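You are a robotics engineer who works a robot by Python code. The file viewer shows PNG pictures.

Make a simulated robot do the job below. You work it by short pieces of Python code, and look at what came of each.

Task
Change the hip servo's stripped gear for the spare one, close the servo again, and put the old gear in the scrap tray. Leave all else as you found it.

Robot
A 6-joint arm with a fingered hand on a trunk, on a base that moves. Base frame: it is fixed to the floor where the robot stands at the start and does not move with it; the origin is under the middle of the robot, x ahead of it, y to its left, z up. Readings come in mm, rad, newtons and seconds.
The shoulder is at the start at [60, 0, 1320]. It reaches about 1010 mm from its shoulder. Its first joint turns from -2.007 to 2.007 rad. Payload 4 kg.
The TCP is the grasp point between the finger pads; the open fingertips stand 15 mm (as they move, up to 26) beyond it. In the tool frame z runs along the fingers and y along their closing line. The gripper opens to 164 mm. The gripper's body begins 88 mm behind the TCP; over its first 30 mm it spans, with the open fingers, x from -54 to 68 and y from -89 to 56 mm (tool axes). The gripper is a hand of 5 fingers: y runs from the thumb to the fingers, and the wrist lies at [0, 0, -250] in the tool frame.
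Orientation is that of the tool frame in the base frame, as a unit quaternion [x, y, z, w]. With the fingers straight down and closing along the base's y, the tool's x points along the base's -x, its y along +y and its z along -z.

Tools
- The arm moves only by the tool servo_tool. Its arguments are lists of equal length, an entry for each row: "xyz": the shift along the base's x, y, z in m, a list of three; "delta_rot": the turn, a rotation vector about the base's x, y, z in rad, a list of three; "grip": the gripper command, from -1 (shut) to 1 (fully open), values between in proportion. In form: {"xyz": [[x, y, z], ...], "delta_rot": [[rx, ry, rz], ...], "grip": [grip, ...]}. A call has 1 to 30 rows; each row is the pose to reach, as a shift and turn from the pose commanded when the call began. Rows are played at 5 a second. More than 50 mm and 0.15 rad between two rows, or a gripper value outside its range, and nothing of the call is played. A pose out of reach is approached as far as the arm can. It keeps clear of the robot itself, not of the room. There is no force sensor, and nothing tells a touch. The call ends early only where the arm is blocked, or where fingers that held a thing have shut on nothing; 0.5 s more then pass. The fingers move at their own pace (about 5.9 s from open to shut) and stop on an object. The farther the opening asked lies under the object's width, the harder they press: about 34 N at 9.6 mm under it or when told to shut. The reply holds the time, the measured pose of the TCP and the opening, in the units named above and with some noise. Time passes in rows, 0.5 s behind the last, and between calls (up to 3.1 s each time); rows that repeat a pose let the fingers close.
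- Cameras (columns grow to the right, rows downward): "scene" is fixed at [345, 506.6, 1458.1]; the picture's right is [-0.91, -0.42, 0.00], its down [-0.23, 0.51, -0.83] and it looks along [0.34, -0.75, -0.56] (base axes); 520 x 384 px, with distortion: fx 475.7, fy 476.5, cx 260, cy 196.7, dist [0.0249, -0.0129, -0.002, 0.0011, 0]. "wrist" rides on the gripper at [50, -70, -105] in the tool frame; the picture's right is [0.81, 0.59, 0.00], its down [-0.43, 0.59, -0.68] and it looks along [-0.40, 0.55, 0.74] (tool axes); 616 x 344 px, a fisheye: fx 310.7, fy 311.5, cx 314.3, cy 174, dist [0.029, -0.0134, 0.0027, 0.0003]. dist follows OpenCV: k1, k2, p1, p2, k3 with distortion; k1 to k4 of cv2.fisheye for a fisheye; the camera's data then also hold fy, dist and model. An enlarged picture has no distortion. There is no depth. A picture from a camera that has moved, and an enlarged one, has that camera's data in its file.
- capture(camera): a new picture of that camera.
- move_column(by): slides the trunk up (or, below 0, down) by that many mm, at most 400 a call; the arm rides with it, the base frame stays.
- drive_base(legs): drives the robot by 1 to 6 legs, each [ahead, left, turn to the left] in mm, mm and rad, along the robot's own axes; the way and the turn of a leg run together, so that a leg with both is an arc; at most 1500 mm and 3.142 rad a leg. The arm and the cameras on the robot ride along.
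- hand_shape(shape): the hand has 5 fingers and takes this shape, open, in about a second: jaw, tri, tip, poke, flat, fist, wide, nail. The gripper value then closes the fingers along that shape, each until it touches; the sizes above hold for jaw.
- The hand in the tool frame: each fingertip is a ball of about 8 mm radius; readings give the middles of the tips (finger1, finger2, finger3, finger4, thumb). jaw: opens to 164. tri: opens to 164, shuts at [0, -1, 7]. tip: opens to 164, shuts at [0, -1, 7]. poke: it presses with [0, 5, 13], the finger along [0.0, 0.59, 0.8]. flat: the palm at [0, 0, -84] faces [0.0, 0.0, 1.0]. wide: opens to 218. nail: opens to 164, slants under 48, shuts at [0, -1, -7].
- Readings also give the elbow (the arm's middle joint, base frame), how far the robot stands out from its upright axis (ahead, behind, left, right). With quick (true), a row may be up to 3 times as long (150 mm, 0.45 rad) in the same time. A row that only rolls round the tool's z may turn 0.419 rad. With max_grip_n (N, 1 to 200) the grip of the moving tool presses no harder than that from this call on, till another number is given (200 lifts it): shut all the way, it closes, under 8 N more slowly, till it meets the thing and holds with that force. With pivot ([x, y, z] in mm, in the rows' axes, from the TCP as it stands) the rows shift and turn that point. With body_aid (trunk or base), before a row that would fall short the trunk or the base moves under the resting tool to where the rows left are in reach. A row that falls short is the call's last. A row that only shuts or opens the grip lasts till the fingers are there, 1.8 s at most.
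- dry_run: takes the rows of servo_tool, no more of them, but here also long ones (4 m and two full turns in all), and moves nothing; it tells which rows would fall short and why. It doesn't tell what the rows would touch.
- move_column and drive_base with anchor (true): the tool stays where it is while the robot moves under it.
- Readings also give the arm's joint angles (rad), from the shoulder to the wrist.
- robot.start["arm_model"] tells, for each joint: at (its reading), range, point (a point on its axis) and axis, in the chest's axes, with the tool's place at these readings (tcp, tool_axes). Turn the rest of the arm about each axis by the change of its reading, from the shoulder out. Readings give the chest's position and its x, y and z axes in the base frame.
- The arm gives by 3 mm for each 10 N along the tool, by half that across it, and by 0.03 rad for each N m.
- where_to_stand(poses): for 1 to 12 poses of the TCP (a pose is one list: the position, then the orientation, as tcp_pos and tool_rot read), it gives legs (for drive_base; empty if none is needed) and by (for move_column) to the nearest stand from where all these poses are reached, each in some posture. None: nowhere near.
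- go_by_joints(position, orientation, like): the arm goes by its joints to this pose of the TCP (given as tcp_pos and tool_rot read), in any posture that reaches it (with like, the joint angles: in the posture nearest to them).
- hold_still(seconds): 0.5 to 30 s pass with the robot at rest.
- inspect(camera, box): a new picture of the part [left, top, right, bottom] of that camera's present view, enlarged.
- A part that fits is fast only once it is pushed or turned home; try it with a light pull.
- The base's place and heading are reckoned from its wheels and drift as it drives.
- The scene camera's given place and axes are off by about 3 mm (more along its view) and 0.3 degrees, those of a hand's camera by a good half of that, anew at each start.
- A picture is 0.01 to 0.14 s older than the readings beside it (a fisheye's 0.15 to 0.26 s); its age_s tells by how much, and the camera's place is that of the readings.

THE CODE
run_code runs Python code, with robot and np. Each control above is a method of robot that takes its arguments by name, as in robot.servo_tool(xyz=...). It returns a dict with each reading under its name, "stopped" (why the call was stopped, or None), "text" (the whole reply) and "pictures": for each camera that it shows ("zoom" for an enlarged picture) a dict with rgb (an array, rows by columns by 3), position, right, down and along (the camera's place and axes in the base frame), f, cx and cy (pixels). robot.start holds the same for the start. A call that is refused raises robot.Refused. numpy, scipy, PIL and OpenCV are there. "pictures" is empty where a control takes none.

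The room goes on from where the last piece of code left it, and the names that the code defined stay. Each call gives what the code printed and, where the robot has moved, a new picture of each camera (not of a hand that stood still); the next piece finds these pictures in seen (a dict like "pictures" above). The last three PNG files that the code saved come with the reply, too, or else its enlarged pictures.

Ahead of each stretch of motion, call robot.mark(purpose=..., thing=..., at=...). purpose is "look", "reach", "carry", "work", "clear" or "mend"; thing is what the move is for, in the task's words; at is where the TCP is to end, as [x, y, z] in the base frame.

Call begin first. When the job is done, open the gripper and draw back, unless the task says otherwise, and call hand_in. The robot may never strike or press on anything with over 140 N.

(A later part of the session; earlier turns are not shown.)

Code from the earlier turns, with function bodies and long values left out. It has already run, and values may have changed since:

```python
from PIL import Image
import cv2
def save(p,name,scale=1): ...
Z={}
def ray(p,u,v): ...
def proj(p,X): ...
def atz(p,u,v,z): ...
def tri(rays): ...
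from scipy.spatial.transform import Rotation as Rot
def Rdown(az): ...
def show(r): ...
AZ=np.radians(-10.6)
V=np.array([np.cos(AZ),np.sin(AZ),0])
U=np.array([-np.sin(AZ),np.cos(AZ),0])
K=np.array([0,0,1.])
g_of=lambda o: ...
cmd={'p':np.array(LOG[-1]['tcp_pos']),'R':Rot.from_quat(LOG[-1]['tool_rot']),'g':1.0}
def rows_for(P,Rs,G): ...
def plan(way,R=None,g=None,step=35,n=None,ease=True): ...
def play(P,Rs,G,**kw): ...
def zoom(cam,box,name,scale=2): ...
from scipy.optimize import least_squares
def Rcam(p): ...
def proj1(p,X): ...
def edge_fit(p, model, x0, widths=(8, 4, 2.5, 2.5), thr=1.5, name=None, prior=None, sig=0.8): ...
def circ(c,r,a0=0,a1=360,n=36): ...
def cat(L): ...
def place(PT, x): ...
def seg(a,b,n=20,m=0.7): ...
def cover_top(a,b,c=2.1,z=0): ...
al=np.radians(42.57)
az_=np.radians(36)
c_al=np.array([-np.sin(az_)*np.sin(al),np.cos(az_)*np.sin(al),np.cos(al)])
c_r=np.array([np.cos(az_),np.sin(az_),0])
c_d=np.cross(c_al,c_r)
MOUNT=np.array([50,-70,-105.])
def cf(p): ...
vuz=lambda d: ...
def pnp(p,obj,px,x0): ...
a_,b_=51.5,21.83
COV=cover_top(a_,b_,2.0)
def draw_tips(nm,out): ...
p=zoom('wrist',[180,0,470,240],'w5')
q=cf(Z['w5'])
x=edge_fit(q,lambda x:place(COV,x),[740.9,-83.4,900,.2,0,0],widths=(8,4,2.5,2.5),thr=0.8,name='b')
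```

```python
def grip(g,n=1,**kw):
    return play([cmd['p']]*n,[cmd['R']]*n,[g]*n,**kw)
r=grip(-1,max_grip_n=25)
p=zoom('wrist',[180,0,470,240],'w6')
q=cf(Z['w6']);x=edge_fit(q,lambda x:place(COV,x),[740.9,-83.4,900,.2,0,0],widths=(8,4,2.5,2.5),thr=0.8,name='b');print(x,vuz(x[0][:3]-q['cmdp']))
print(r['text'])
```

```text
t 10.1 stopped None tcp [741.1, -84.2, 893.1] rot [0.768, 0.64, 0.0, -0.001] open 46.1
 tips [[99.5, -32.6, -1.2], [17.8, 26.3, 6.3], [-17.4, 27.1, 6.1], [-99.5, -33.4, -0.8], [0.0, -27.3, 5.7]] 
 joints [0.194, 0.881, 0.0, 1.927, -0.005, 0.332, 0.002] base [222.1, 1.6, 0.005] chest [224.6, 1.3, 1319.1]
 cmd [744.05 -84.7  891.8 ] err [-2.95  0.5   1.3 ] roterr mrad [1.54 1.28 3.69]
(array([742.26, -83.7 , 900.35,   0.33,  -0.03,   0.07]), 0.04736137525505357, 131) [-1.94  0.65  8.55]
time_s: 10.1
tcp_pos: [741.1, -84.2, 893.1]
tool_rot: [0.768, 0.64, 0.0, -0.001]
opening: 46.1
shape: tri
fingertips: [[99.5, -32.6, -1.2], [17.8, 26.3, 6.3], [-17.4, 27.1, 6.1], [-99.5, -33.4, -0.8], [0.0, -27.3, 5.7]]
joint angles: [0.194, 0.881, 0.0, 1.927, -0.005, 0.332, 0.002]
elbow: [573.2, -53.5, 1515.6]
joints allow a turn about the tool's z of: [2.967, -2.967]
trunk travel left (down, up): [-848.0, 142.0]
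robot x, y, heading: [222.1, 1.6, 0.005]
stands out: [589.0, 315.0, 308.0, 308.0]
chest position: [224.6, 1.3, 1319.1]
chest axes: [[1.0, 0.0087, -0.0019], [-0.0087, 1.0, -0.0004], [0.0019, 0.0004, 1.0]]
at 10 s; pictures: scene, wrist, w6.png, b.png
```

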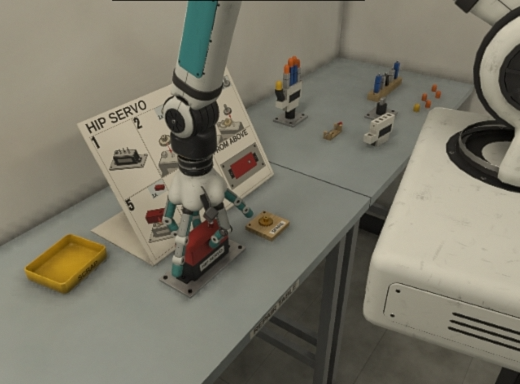

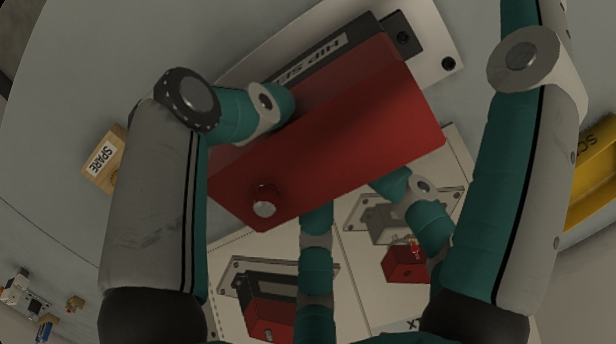

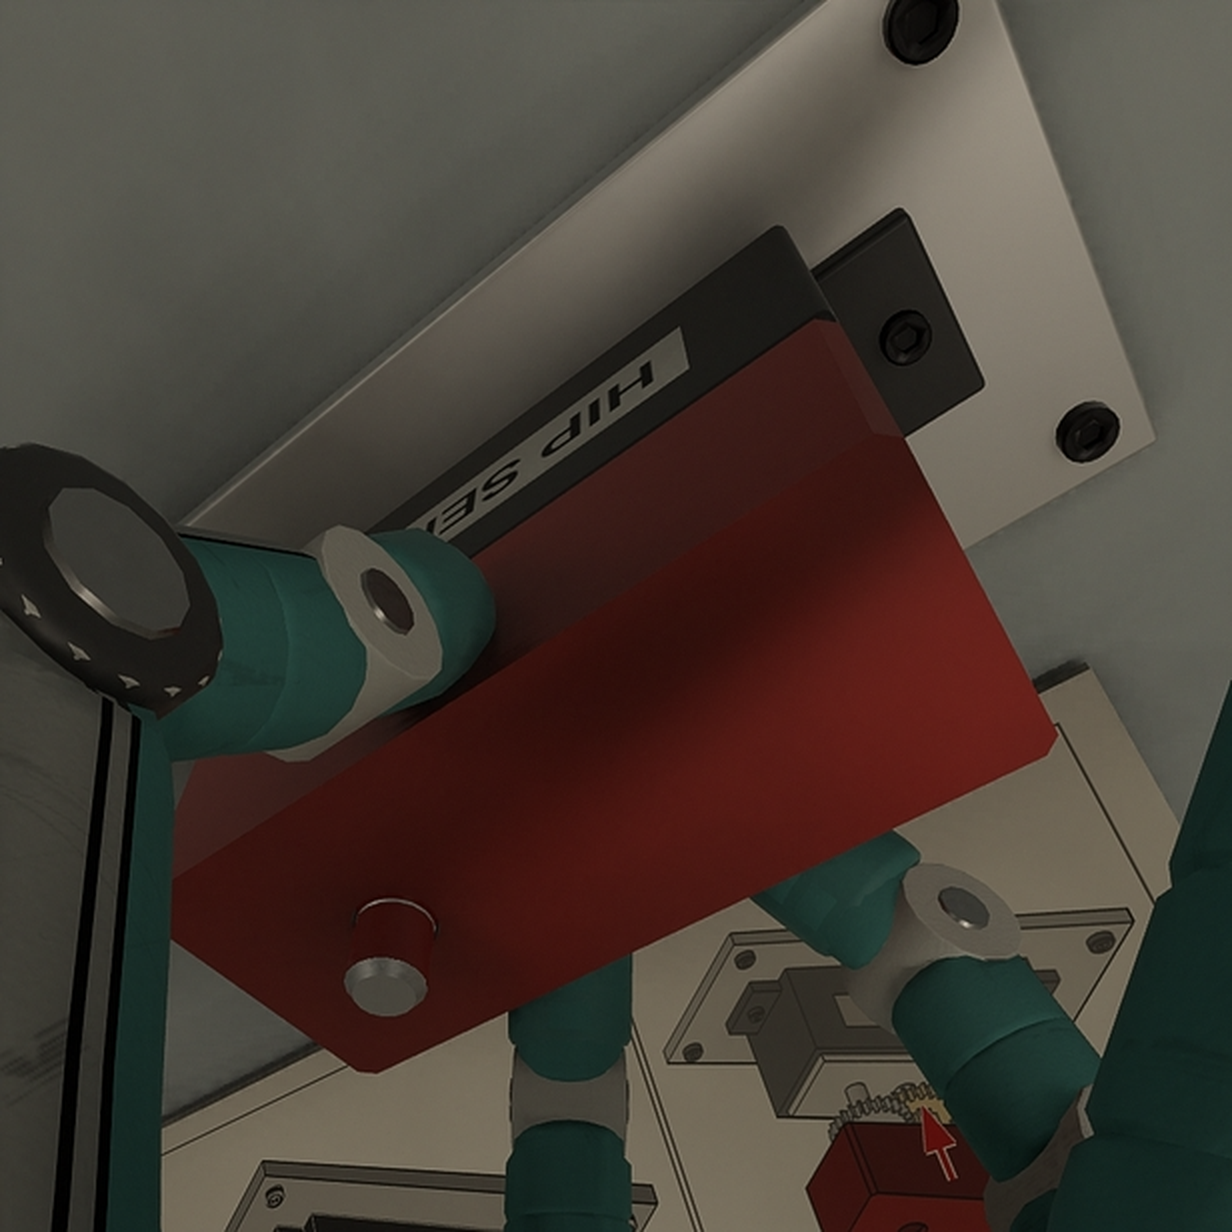

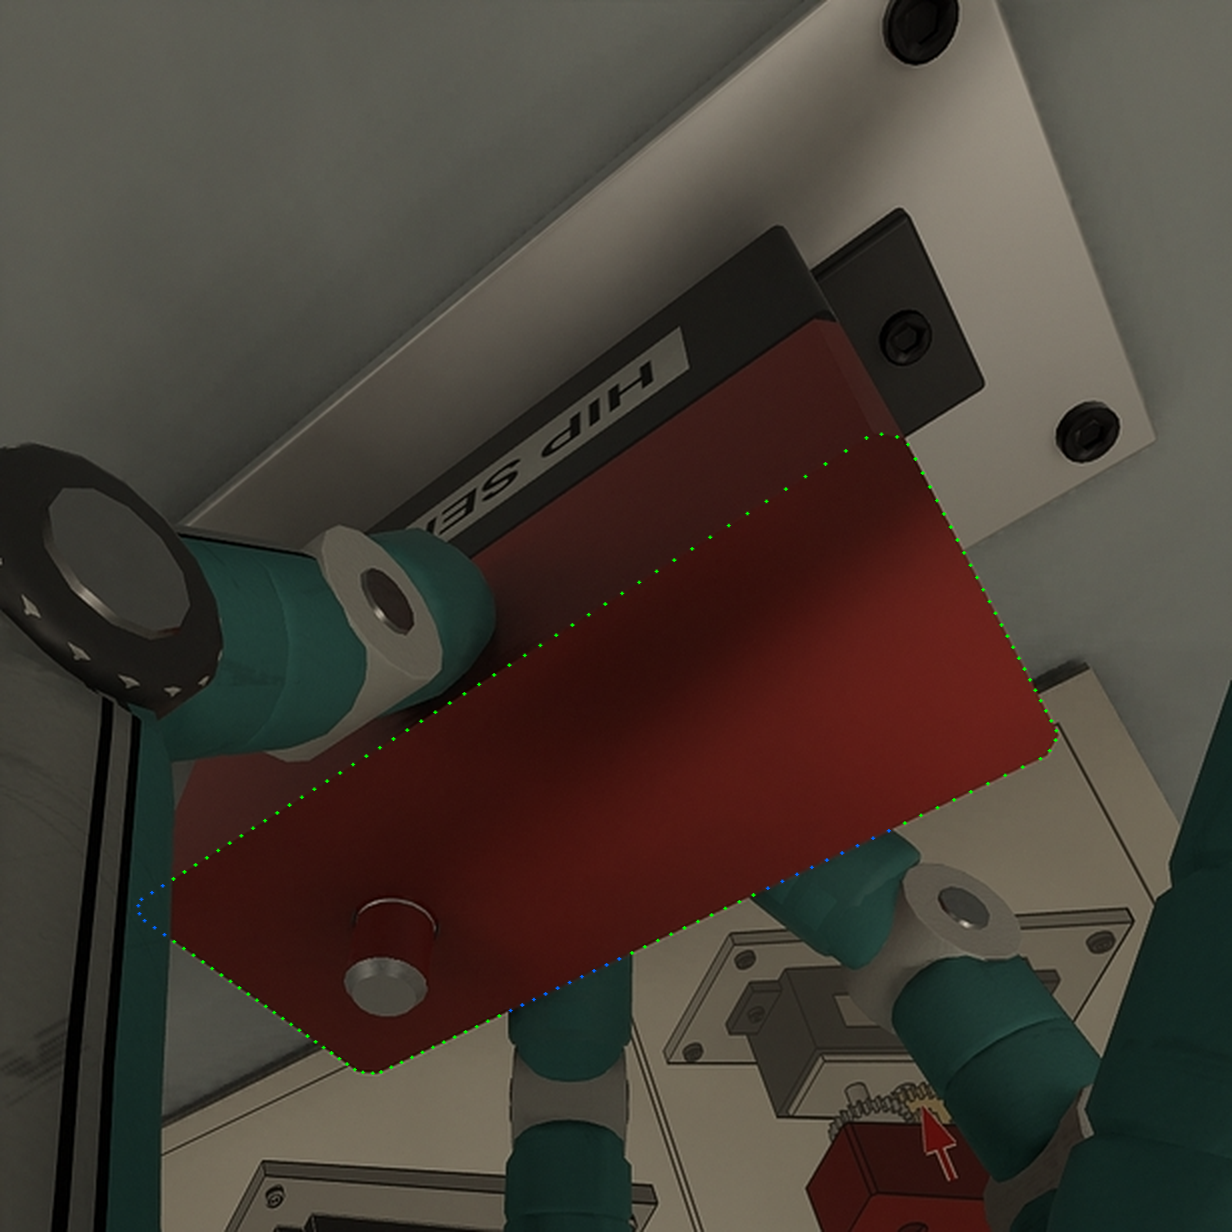

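```python
COVER_SEAT_CMD=cmd['p'].copy();COVER_SEAT_READ=np.array(r['tcp_pos'])
def rel(ds,g=None,**kw):
    P=[cmd['p']+np.array(d,float) for d in ds];return play(P,[cmd['R']]*len(P),[cmd['g'] if g is None else g]*len(P),**kw)
robot.mark(purpose='work',thing="hip servo's cover",at=(cmd['p']+[0,0,58]).tolist())
r=rel([[0,0,z] for z in (1.5,4,8,14,22,32,43,52,57,58)])
p=zoom('wrist',[180,0,470,240],'w7')
q=cf(Z['w7']);x=edge_fit(q,lambda x:place(COV,x),[742.26,-83.7,900.35+58,.2,0,0],widths=(8,4,2.5,2.5),thr=0.8,name='b');print(x,vuz(x[0][:3]-q['cmdp']))
p=zoom('scene',[150,190,260,300],'s7')
```

```text
t 12.3 stopped None tcp [742.6, -84.5, 951.8] rot [0.768, 0.64, 0.0, -0.001] open 46.0
 tips [[90.1, -28.7, 4.9], [17.8, 26.3, 6.3], [-17.4, 27.1, 6.1], [-90.7, -29.3, 4.4], [-0.2, -28.2, 6.5]] 
 joints [0.194, 0.733, 0.0, 1.984, -0.002, 0.422, -0.002] base [222.1, 1.6, 0.005] chest [224.1, 1.4, 1319.2]
 cmd [744.05 -84.7  949.8 ] err [-1.45  0.2   2.  ] roterr mrad [1.54 1.28 3.69]
(array([741.94, -83.68, 958.49,   0.85,  -0.1 ,   0.13]), 0.09725616204181385, 127) [-2.26  0.62  8.69]
at 12 s; pictures: scene, wrist, w7.png, b.png, s7.png
```

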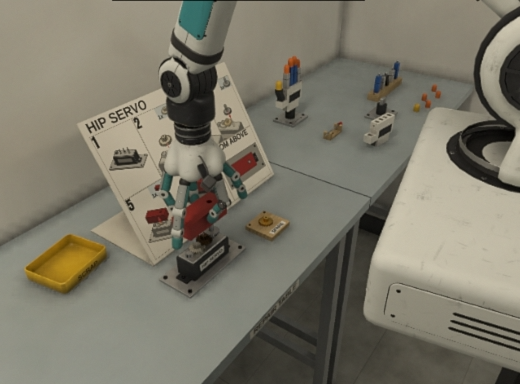

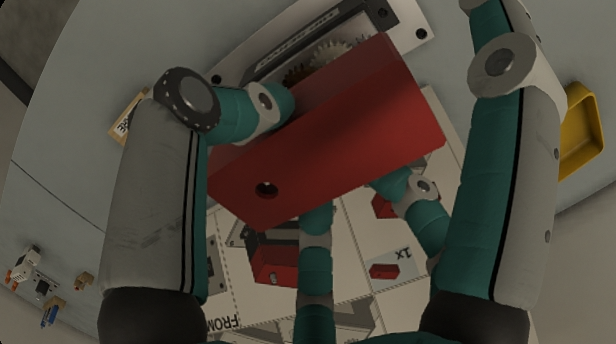

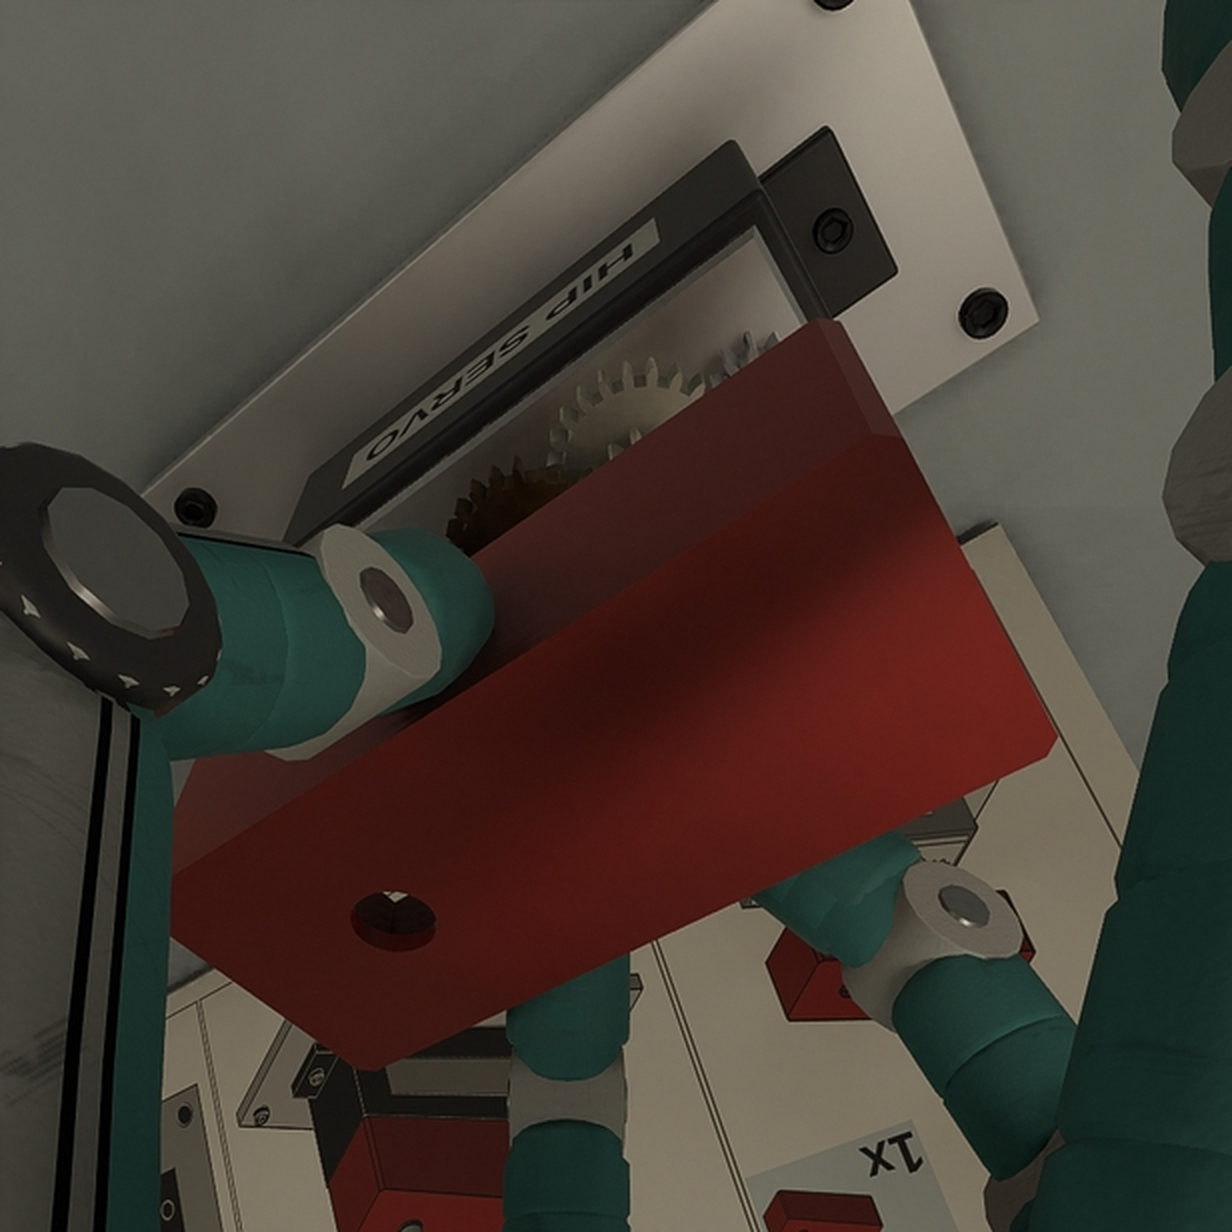

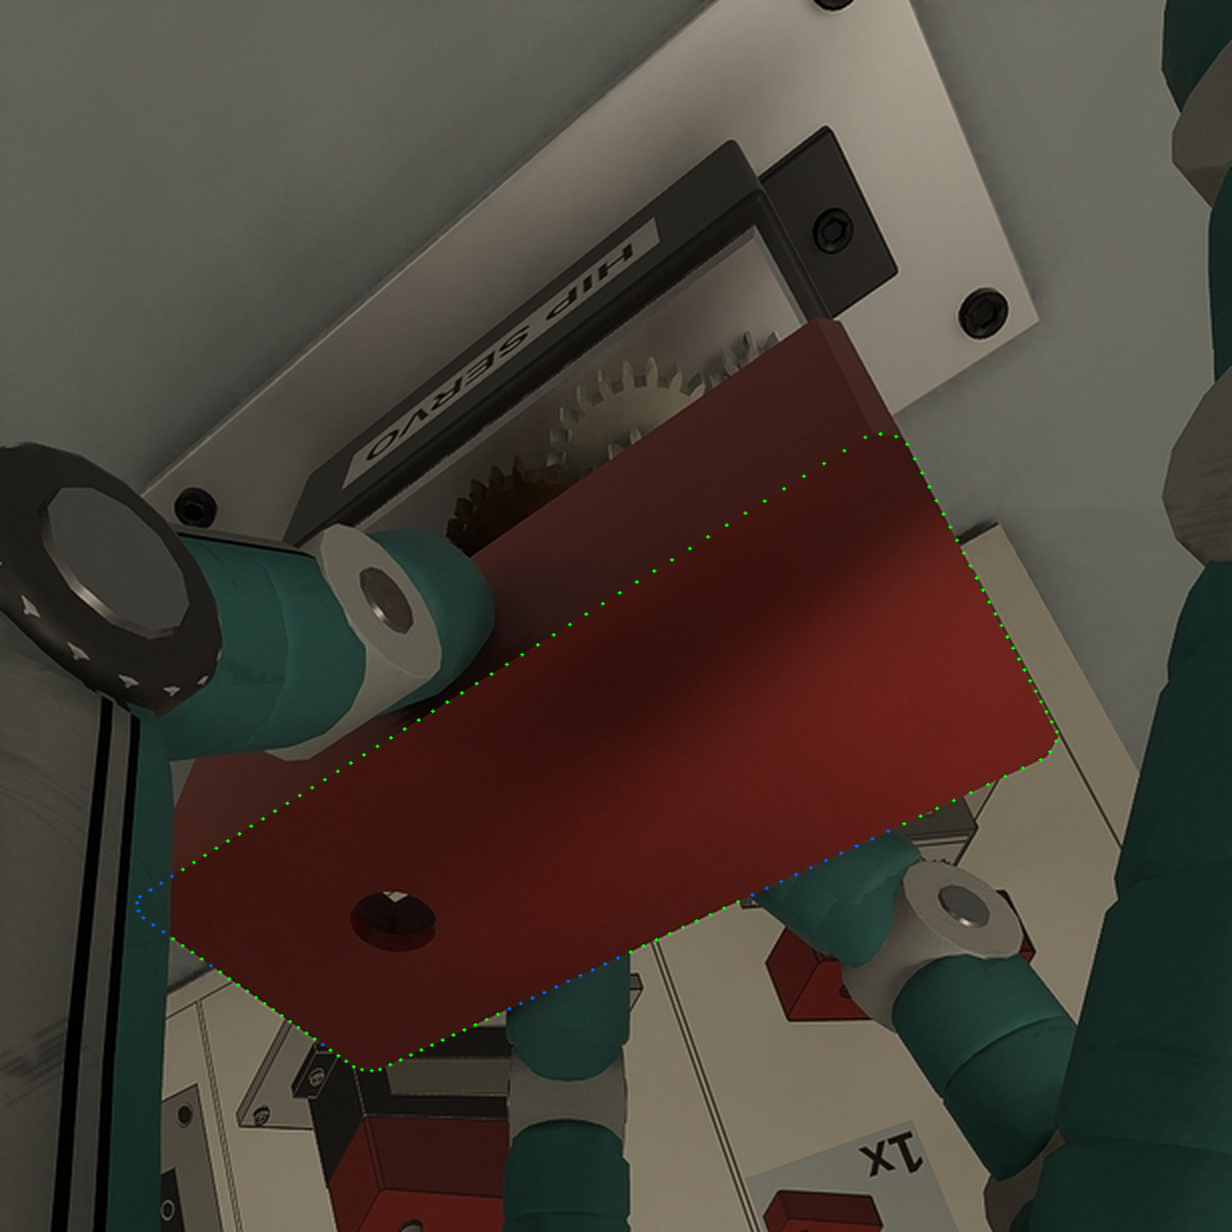

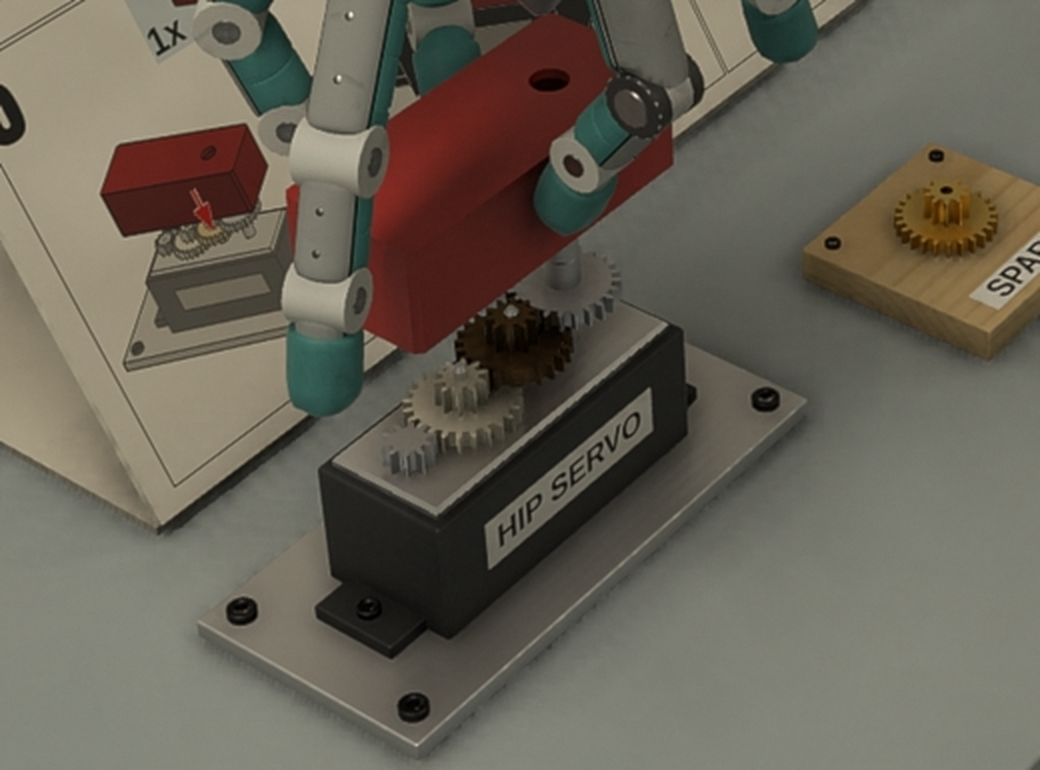

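```python
def rect(b,a,z,v0=0,u0=0,n=(40,20),sides=(0,1,2,3)):
    pts=[(v0-b,u0-a,z),(v0-b,u0+a,z),(v0+b,u0+a,z),(v0+b,u0-a,z)]   # sides: 0 near, 1 +u, 2 far, 3 -u
    return cat([seg(pts[i],pts[(i+1)%4],n[i%2],1.5) for i in sides])
def inframe(p,x):
    # picture expressed in an object's frame (v,u,z)
    R=Rot.from_rotvec(np.radians([x[3],x[4],0]))*Rot.from_rotvec([0,0,AZ+np.radians(x[5])]);Ri=R.inv();q=dict(p)
    q.update(position=Ri.apply(np.array(p['position'])-np.array(x[:3])),right=Ri.apply(np.array(p['right'])),down=Ri.apply(np.array(p['down'])),along=Ri.apply(np.array(p['along'])));return q
xS=edge_fit(Z['s0'],lambda x:place(COV,x),[734.64,-82.85,897,0,0,-.29],widths=(3,2.5),thr=0.8,prior=lambda x:[(x[2]-897)/2,x[3]*3,x[4]*3]);print(xS)
F={'s0':inframe(Z['s0'],xS[0]),'w4':inframe(cf(Z['w4']),[740.9,-83.37,899.97,.22,.06,.04]),'w6':inframe(cf(Z['w6']),[742.26,-83.7,900.35,.33,-.03,.07])}
print('plate far+ corner',tri([ray(F['s0'],186,571),ray(F['w4'],1156,351),ray(F['w6'],1155,440)]))
print('lTL',tri([ray(F['s0'],502,462),ray(F['w4'],654,238),ray(F['w6'],690,371)]))
print('lBL',tri([ray(F['s0'],505,511),ray(F['w4'],647,208),ray(F['w6'],681,327)]))
print('cover bottom',tri([ray(F['s0'],455,466),ray(F['w4'],773,170),ray(F['w6'],814,319)]))
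print('card corner',tri([ray(F['s0'],140,468),ray(F['w4'],1102,627),ray(F['w6'],1088,667)]))
for z in (-72,-73): print([atz(F['s0'],*a,z) for a in [(186,571),(427,706),(856,326)]])
for z in (-76,-77,-78): print(atz(F['s0'],427,721,z))
```

```text
(array([733.95, -81.82, 897.98,   0.13,  -0.04,  -0.17]), 0.0364276007186697, 157)
plate far+ corner (array([ 39.6 ,  83.9 , -73.03]), [np.float64(0.5404494061714559), np.float64(0.31149493370944), np.float64(0.28601720375065337)])
lTL (array([-21.88,  34.48, -41.91]), [np.float64(0.429657516631969), np.float64(0.20031358353691756), np.float64(0.26050699293471613)])
lBL (array([-21.88,  34.71, -57.74]), [np.float64(0.21401383003868865), np.float64(0.11372095885262376), np.float64(0.11131991663826415)])
cover bottom (array([-21.68,  49.5 , -32.14]), [np.float64(0.13563251340744162), np.float64(0.1170167485705348), np.float64(0.059262780201083186)])
card corner (array([ 77.16,  62.41, -75.8 ]), [np.float64(0.1703583648225084), np.float64(0.2574267551709309), np.float64(0.1498466662338258)])
[array([ 38.07,  84.61, -72.  ]), array([-39.89,  83.89, -72.  ]), array([-40.01, -83.3 , -72.  ])]
[array([ 38.91,  83.94, -73.  ]), array([-39.17,  83.22, -73.  ]), array([-39.3 , -84.23, -73.  ])]
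[-40.25  84.76 -76.  ]
[-39.53  84.1  -77.  ]
[-38.82  83.44 -78.  ]
at 12 s; pictures: none, as the robot has not moved
```

```python
SV=np.array([741.0,-83.4,0]);ZT=823.2
def W(v,u,z): return SV+v*V+u*U+z*K
def path(way,R=None,g=None,step=40,v0=8,v1=3,acc=12,settle=True,gfrom=0.0):
    pts=[cmd['p']]+[np.array(w,float) for w in way]
    for _ in range(4):
        if len(pts)<3: break
        n=[pts[0]]
        for i in range(len(pts)-1):
            if i>0: n.append(.75*pts[i]+.25*pts[i+1])
            if i<len(pts)-2: n.append(.25*pts[i]+.75*pts[i+1])
        pts=n+[pts[-1]]
    pts=np.array(pts);s=np.r_[0,np.cumsum(np.linalg.norm(np.diff(pts,axis=0),axis=1))];L=s[-1]
    R=cmd['R'] if R is None else R;g=cmd['g'] if g is None else g;rv=(R*cmd['R'].inv()).as_rotvec()
    if np.linalg.norm(rv)>1e-6: step=min(step,0.14*L/np.linalg.norm(rv))
    ss=np.linspace(0,L,2000);v=np.minimum(step,np.minimum(np.sqrt(v0**2+acc*ss),np.minimum(v1+0.6*(L-ss),np.sqrt(v1**2+acc*(L-ss)))))
    t=np.r_[0,np.cumsum(np.diff(ss)/v[1:])];n=int(np.ceil(t[-1]));x=np.interp(np.arange(1,n+1)/n*t[-1],t,ss)
    if settle: x=np.r_[x[:-1],L-0.1,L]
    P=[np.array([np.interp(a,s,pts[:,i]) for i in range(3)]) for a in x]
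    return P,[Rot.from_rotvec(rv*a/L)*cmd['R'] for a in x],[g if a>=gfrom*L else cmd['g'] for a in x]
COVER_PARK=W(-50,175,846.4)
PL=path([W(-15,70,955),W(-50,175,935),COVER_PARK],v1=2)
print(np.array([vuz(p-SV) for p in PL[0]]));print(robot.dry_run(**rows_for(*PL))['text'])
robot.mark(purpose='carry',thing="hip servo's cover",at=COVER_PARK.tolist())
r=play(*PL)
p=zoom('wrist',[180,0,470,240],'w8')
q=cf(Z['w8']);x=edge_fit(q,lambda x:place(COV,x),[*(cmd['p']-2.1*V+.6*U+8.6*K),.3,0,0],widths=(6,4,2.5,2.5),thr=0.8);print(x,vuz(x[0][:3]-q['cmdp']))
p=zoom('scene',[100,250,240,384],'s8')
p=zoom('scene',[172,222,236,270],'s9')
```

```text
[[  0.59   9.56 950.56]
 [ -3.48  25.3  951.68]
 [ -9.1   46.49 952.7 ]
 [-16.71  73.01 951.96]
 [-26.59 104.53 948.13]
 [-38.02 139.06 940.54]
 [-46.58 164.75 923.  ]
 [-49.56 173.69 897.98]
 [-49.98 174.94 876.63]
 [-50.   175.   861.9 ]
 [-50.   175.   853.61]
 [-50.   175.   848.98]
 [-50.   175.   846.5 ]
 [-50.   175.   846.4 ]]
every row is in reach
fingertips at the last pose, as now bent (base frame): [[710.0, 192.0, 843.0], [751.0, 111.0, 842.0], [745.0, 75.0, 842.0], [677.0, 15.0, 843.0], [695.0, 103.0, 842.0]]
t 15.2 stopped None tcp [722.3, 98.1, 847.8] rot [0.768, 0.64, 0.0, -0.001] open 45.7
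 tips [[90.1, -28.7, 4.9], [17.5, 24.8, 6.1], [-18.2, 24.2, 5.8], [-90.7, -29.3, 4.4], [-0.2, -28.2, 6.5]] 
 joints [-0.208, 0.984, 0.0, 1.918, -0.002, 0.239, 0.4] base [222.0, 1.6, 0.005] chest [224.9, 3.2, 1319.5]
 cmd [724.04  97.81 846.4 ] err [-1.74  0.29  1.4 ] roterr mrad [1.54 1.28 3.69]
(array([721.45,  98.93, 854.91,   0.45,  -0.14,   0.05]), 0.04100326145682179, 127) [-2.76  0.62  8.51]
at 15 s; pictures: scene, wrist, w8.png, s8.png, s9.png
```

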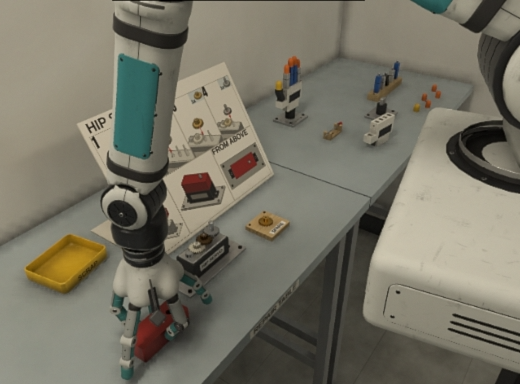

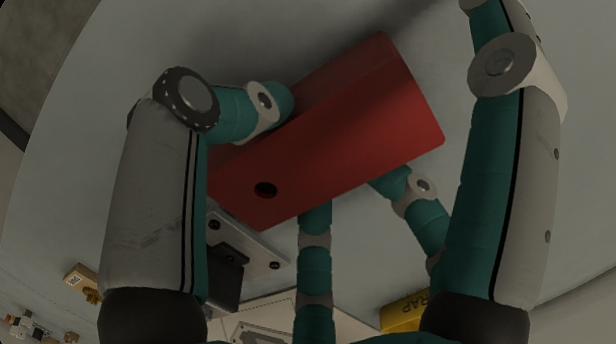

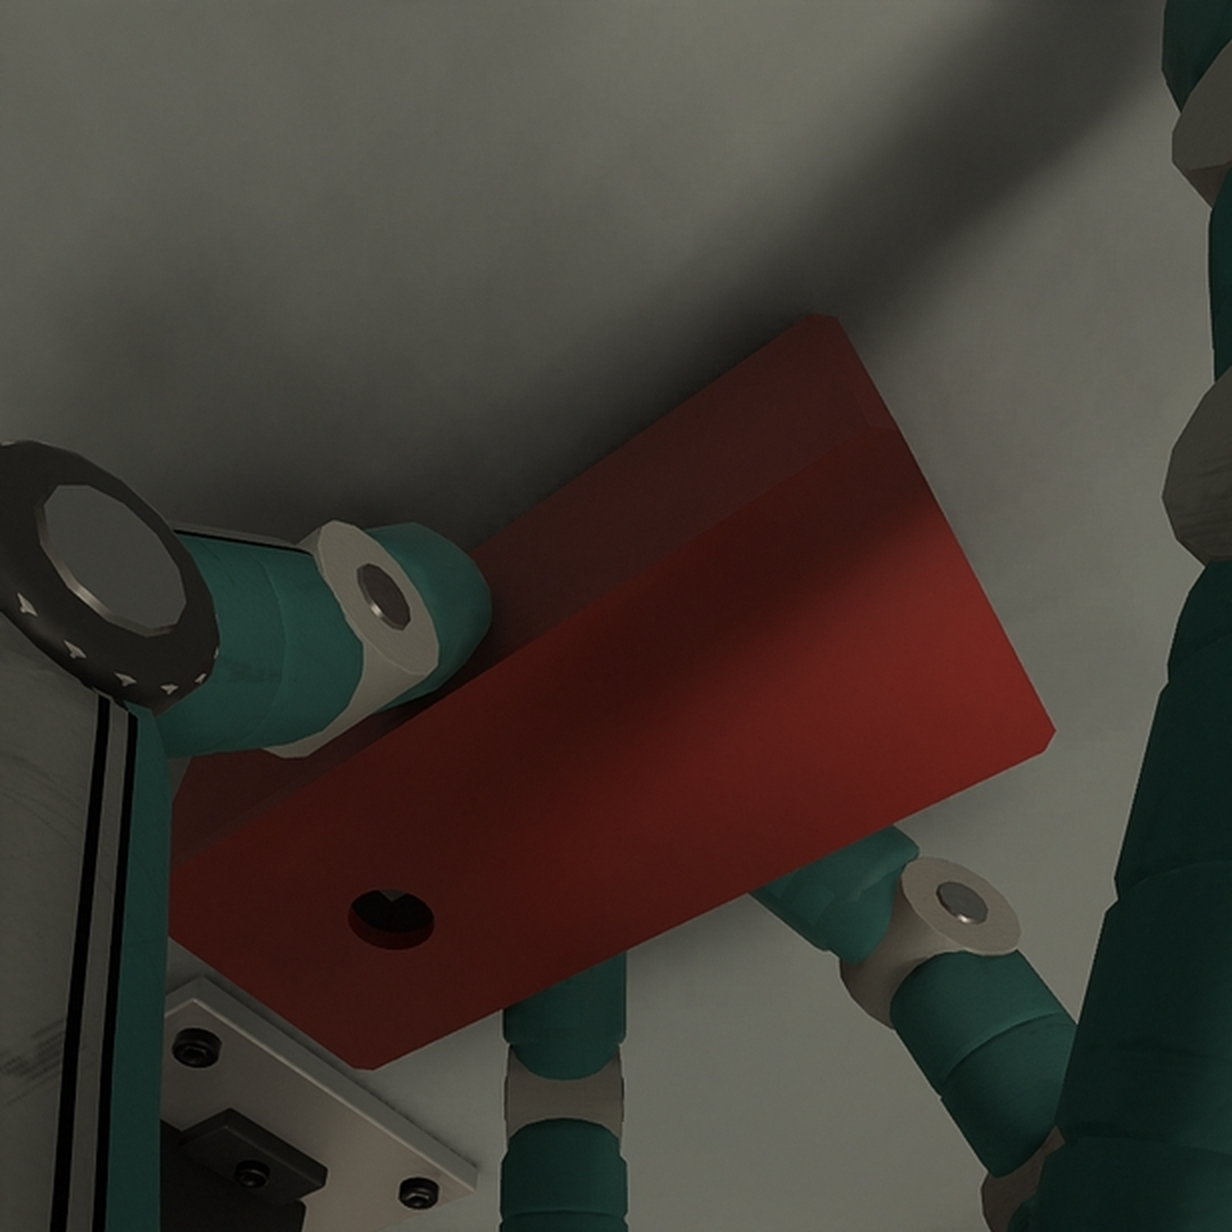

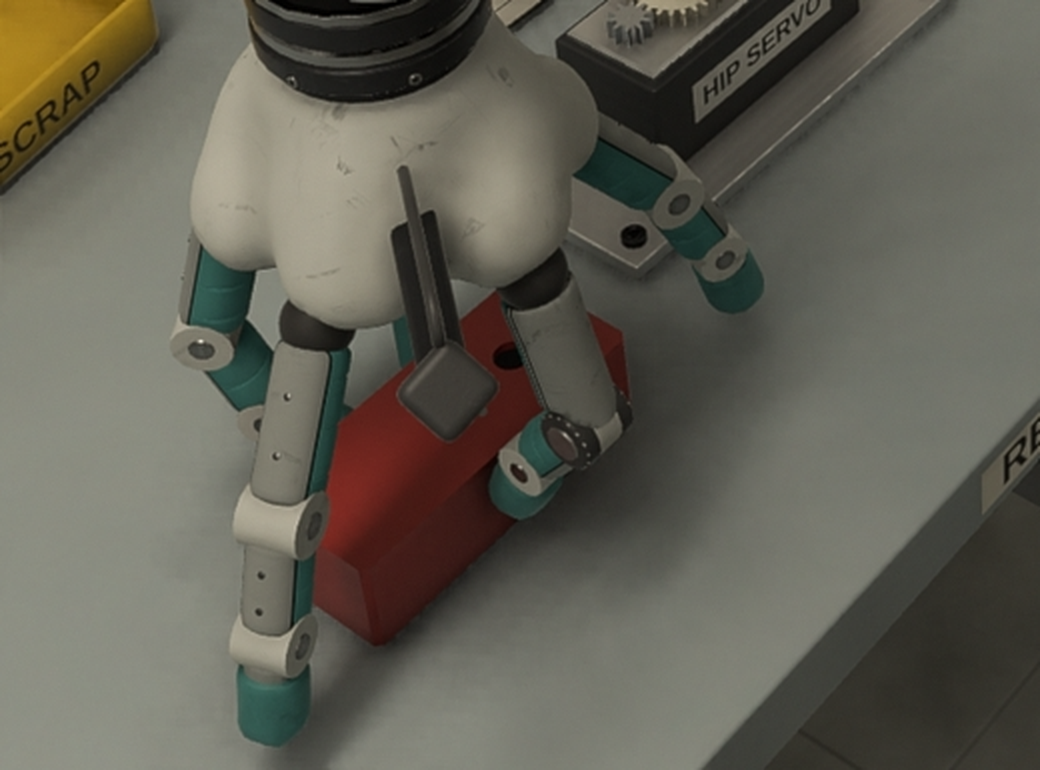

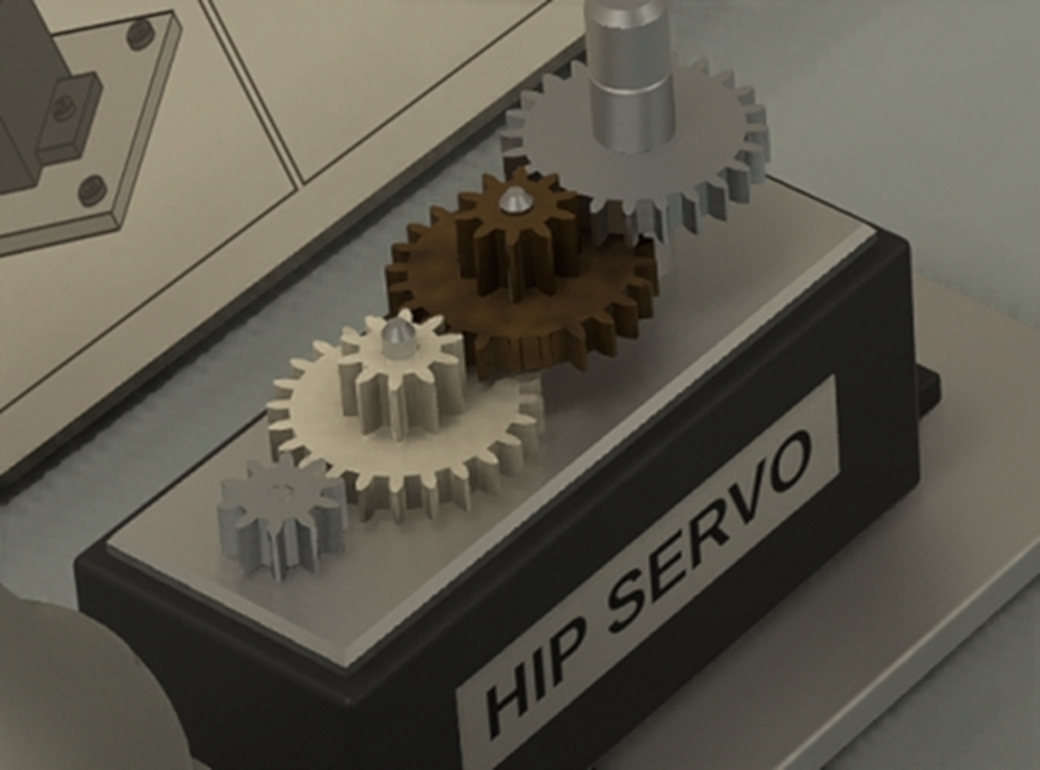

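```python
def sf(p): return inframe(p,xS[0])
def atv(p,u,v,v0=0):
    o,d=ray(p,u,v);return o+d*(v0-o[0])/d[0]
s=sf(Z['s9'])
for n,a in {'motor top':(280,494),'white pinion top':(400,351),'white pin tip':(398,319),'white wheel top':(403,408),'brass pinion top':(516,205),'brass pin tip':(515,187),'brass wheel top':(520,263),'out wheel top':(634,126)}.items(): print(n,atv(s,*a))
print('shaft top',atv(F['s0'],582,128),tri([ray(F['s0'],582,128),ray(F['w4'],349,854),ray(F['w6'],385,993)]))
print('deck',[atz(s,*a,-29.5) for a in [(112,541),(345,657),(868,224)]])
q=cf(Z['w8'])
for z in (826,827,828): 
    a=atz(q,196,999,z);b=atz(q,477,1192,z);print(z,vuz(a-SV),vuz(b-SV))
print('cover corner via scene',atz(sf(Z['s8']),383,645,-77),'expect',-50-2.76-21.8,175.6+49.5)
```

```text
motor top [  0.    37.58 -21.28]
white pinion top [  0.    16.2  -14.54]
white pin tip [ 0.   16.03 -9.83]
white wheel top [  0.    16.6  -22.91]
brass pinion top [ 0.   -5.08 -6.76]
brass pin tip [-0.   -5.16 -4.11]
brass wheel top [  0.    -4.94 -15.45]
out wheel top [ -0.   -26.35  -8.63]
shaft top [ -0.   -26.34  11.29] (array([ -0.58, -25.64,  12.  ]), [np.float64(0.056848739301063794), np.float64(0.041335392661809994), np.float64(0.09736943858965237)])
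deck [array([ 17.22,  48.33, -29.5 ]), array([-18.06,  47.52, -29.5 ]), array([-17.63, -47.74, -29.5 ])]
826 [-38.11  85.83 826.  ] [ 40.51  85.59 826.  ]
827 [-38.76  86.94 827.  ] [ 39.23  86.7  827.  ]
828 [-39.41  88.05 828.  ] [ 37.95  87.81 828.  ]
cover corner via scene [-74.07 224.62 -77.  ] expect -74.56 225.1
at 15 s; pictures: none, as the robot has not moved
```

```python
robot.mark(purpose='clear',thing="hip servo's cover",at=(cmd['p']+[0,0,40]).tolist())
r=grip(g_of(62))
p=zoom('wrist',[180,0,470,240],'w9')
q=cf(Z['w9']);x=edge_fit(q,lambda x:place(COV,x),[*(cmd['p']-2.7*V+.6*U+8.5*K),.3,0,0],widths=(6,4,2.5,2.5),thr=0.8);print(x,vuz(x[0][:3]-q['cmdp']));COVER_ON_TABLE=x[0]
robot.mark(purpose='reach',thing="output gear",at=W(0,-26.1,932).tolist())
r=play(*path([W(-50,175,940),W(-10,30,955),W(0,-26.1,950),W(0,-26.1,932)],g=g_of(30),gfrom=0.2,v1=5))
p=zoom('wrist',[230,10,450,230],'w10')
p=zoom('scene',[170,190,260,270],'s10')
```

```text
t 16.7 stopped None tcp [722.0, 98.1, 848.0] rot [0.768, 0.64, 0.0, -0.001] open 63.5
 tips [[110.2, -36.0, -8.8], [23.1, 32.5, 6.1], [-22.9, 32.4, 7.1], [-110.2, -36.4, -8.5], [-0.3, -39.0, 5.2]] 
 joints [-0.208, 0.983, 0.0, 1.92, -0.002, 0.239, 0.4] base [222.1, 1.6, 0.005] chest [224.8, 3.2, 1319.5]
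 cmd [724.04  97.81 846.4 ] err [-2.04  0.29  1.6 ] roterr mrad [1.54 1.28 3.69]
(array([720.94,  99.06, 853.93,   0.31,  -0.07,   0.03]), 0.048779588920910034, 141) [-3.28  0.66  7.53]
t 19.7 stopped None tcp [734.1, -109.6, 933.5] rot [0.768, 0.64, -0.001, -0.001] open 28.8
 tips [[112.4, -36.6, -11.6], [12.9, 17.4, 7.3], [-13.3, 18.1, 7.5], [-113.5, -36.8, -10.9], [-0.4, -22.7, 7.3]] 
 joints [0.251, 0.777, 0.0, 1.976, -0.002, 0.389, -0.059] base [222.1, 1.6, 0.005] chest [224.2, 2.0, 1318.6]
 cmd [ 736.2  -109.05  932.  ] err [-2.1  -0.55  1.5 ] roterr mrad [0.26 2.82 3.69]
at 20 s; pictures: scene, wrist, w9.png, w10.png, s10.png
```

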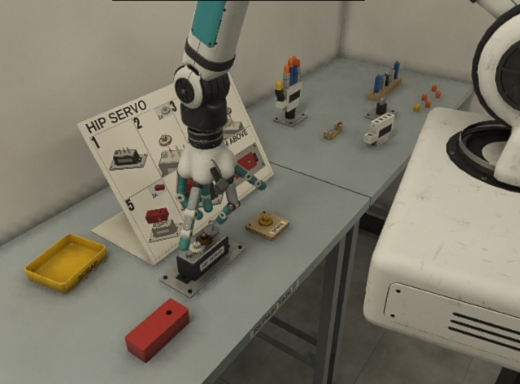

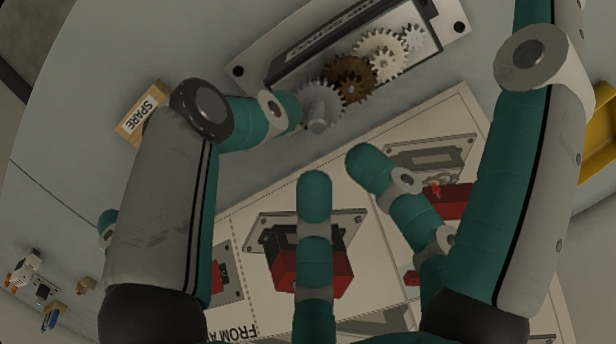

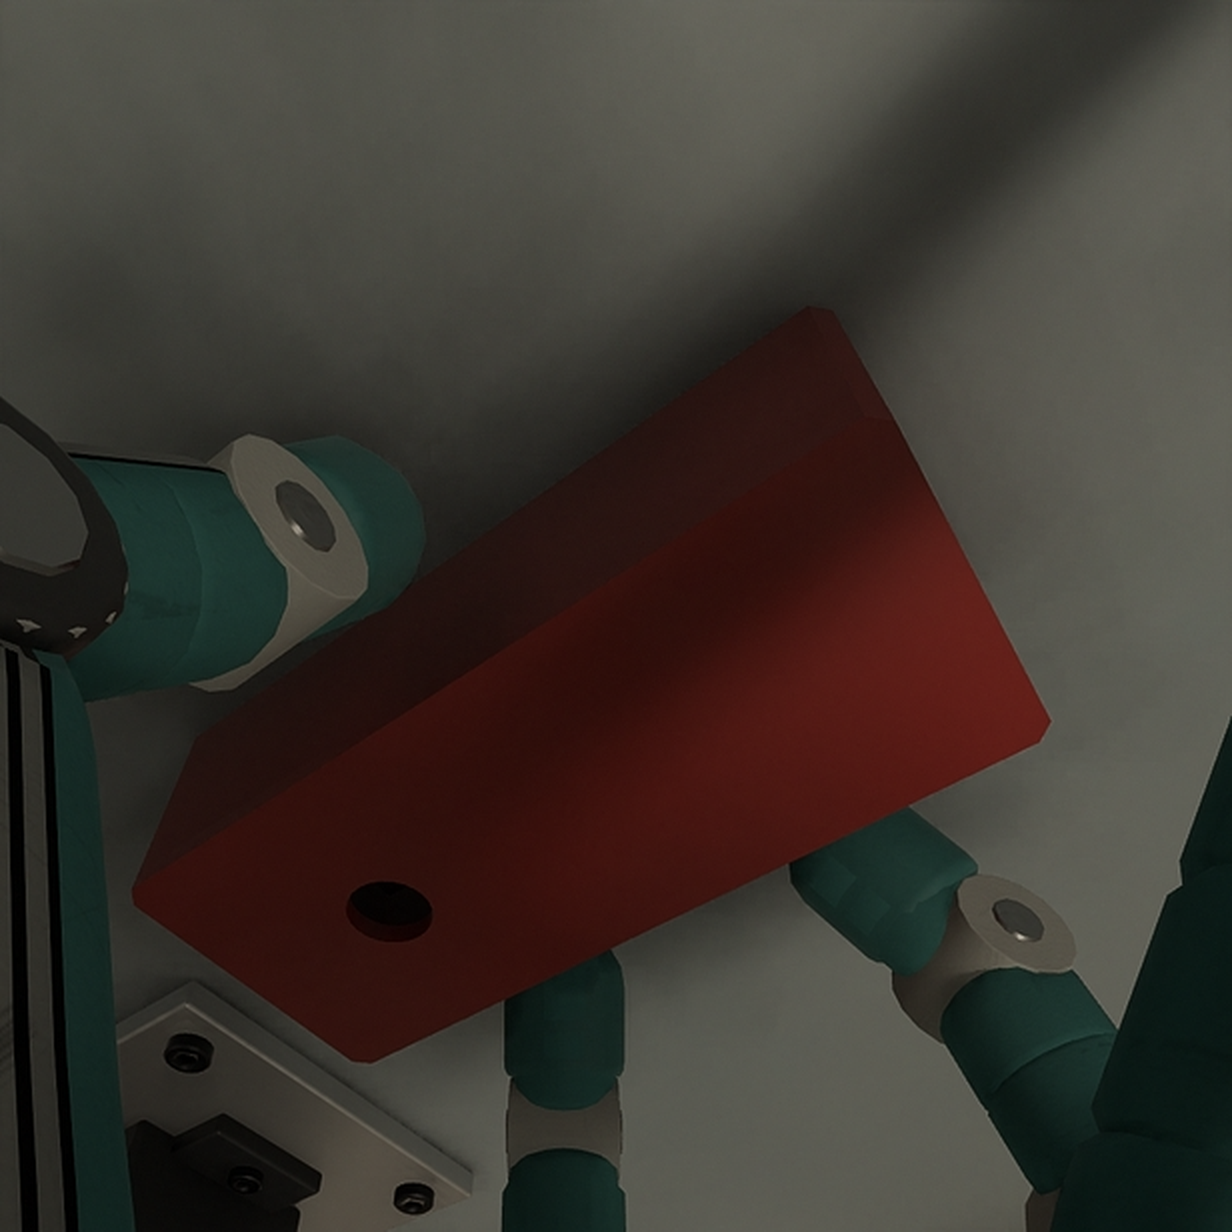

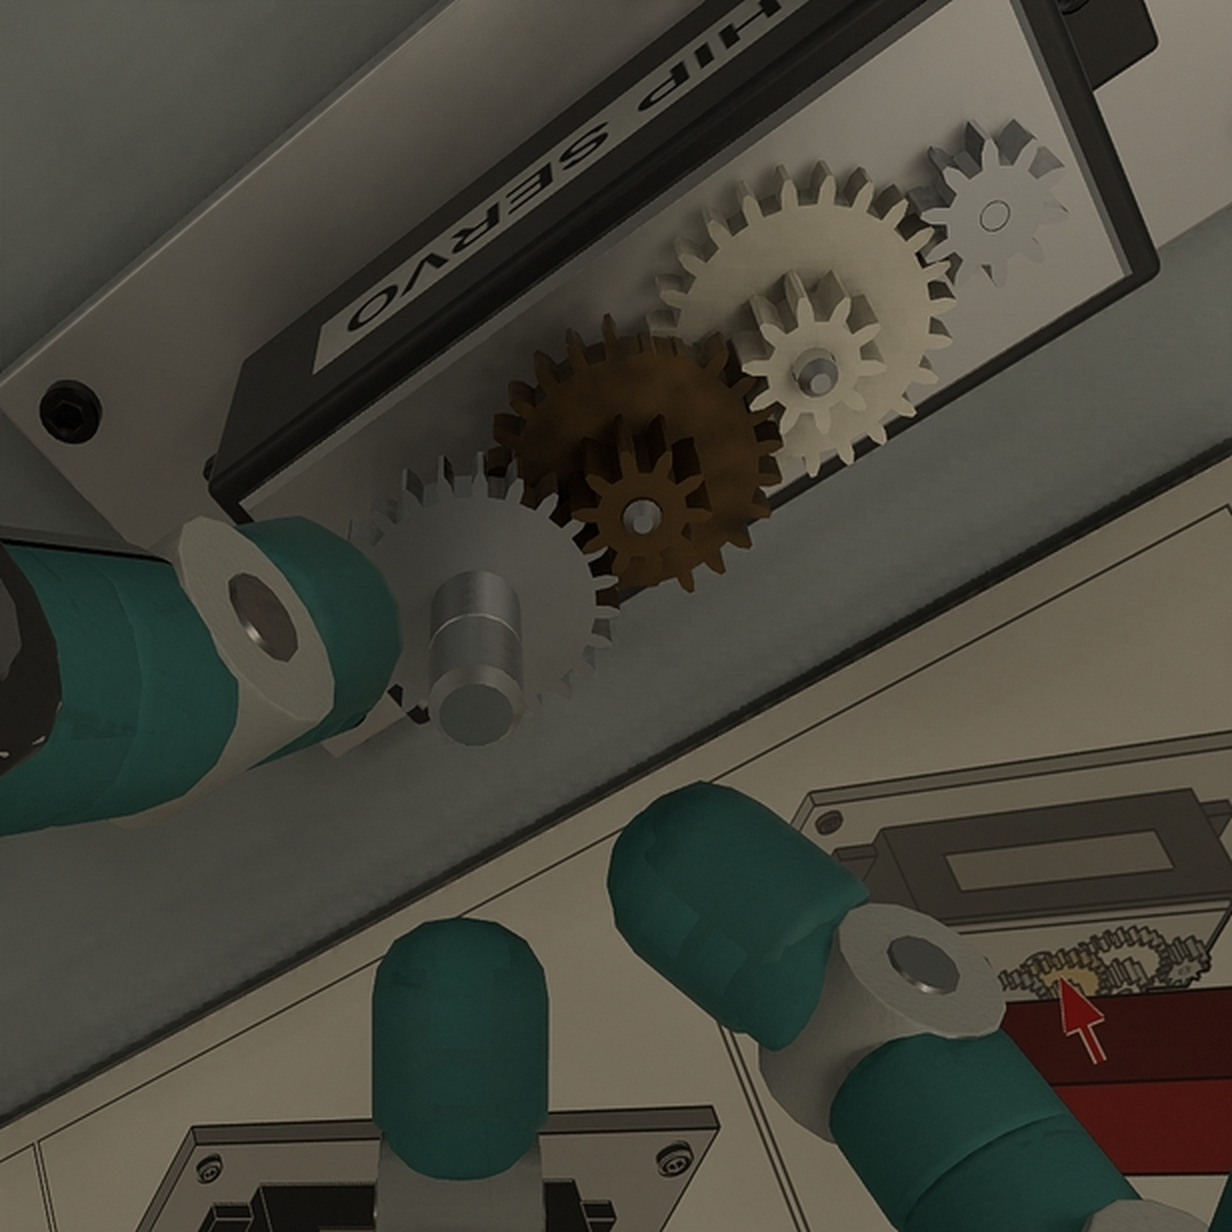

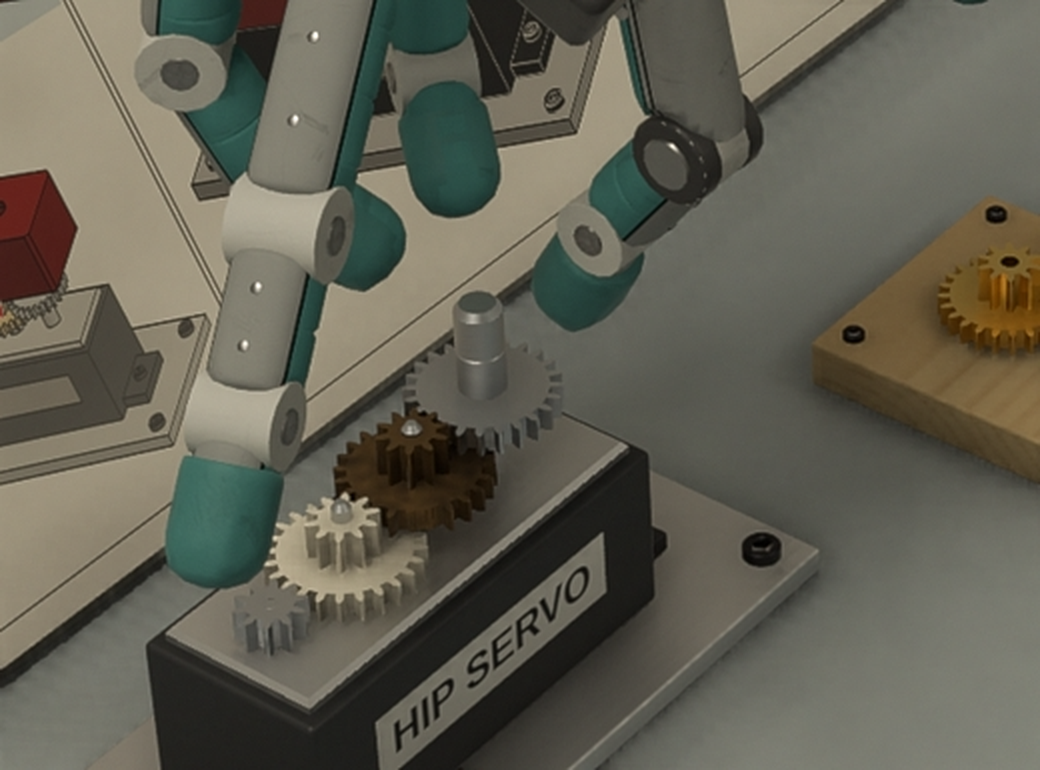

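```python
p=zoom('wrist',[215,0,480,150],'w11')
p=zoom('wrist',[285,15,435,145],'w12')
def label(v,a,z0,z1,u0=0):
    pts=[(v,u0-a,z0),(v,u0+a,z0),(v,u0+a,z1),(v,u0-a,z1)];return cat([seg(pts[i],pts[(i+1)%4],[40,10][i%2],1.5) for i in range(4)])
for nm in ('w4','w6','s0'):
    print(nm,edge_fit(F[nm],lambda x:label(-21.9,x[0],x[1],x[2]),[34.6,-41.9,-57.8],widths=(2,1.5)),
      edge_fit(F[nm],lambda x:rect(x[0],x[1],-73,sides=(1,2)),[39.3,83.8],widths=(3,2)))
def topview(q,z,c,half,name=None,k=12):
    g=np.arange(-half*k,half*k)/k;uu,vv=np.meshgrid(-g,-g)   # right = -u, up = +v
    X=np.stack([vv+c[0],uu+c[1],0*uu+z],-1);a=proj1(q,X).astype('float32')
    o=cv2.remap(np.asarray(q['rgb']).astype('uint8'),a[...,0],a[...,1],cv2.INTER_CUBIC)
    o=(255*(o/255.)**0.7).astype('uint8')
    if name: Image.fromarray(o).save(name+'.png')
    return o
```

```text
w4 (array([ 34.69, -42.26, -57.96]), 0.04628044423619261, 94) (array([39.74, 84.05]), 0.15994707674366512, 21)
w6 (array([ 34.6 , -42.24, -58.15]), 0.023320991680504166, 63) (array([39.89, 83.94]), 0.20878799984923946, 28)
s0 (array([ 34.78, -41.92, -58.16]), 0.03436598788286673, 100) (array([39.59, 83.71]), 0.0794902798278338, 48)
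at 20 s; pictures: w11.png, w12.png
```

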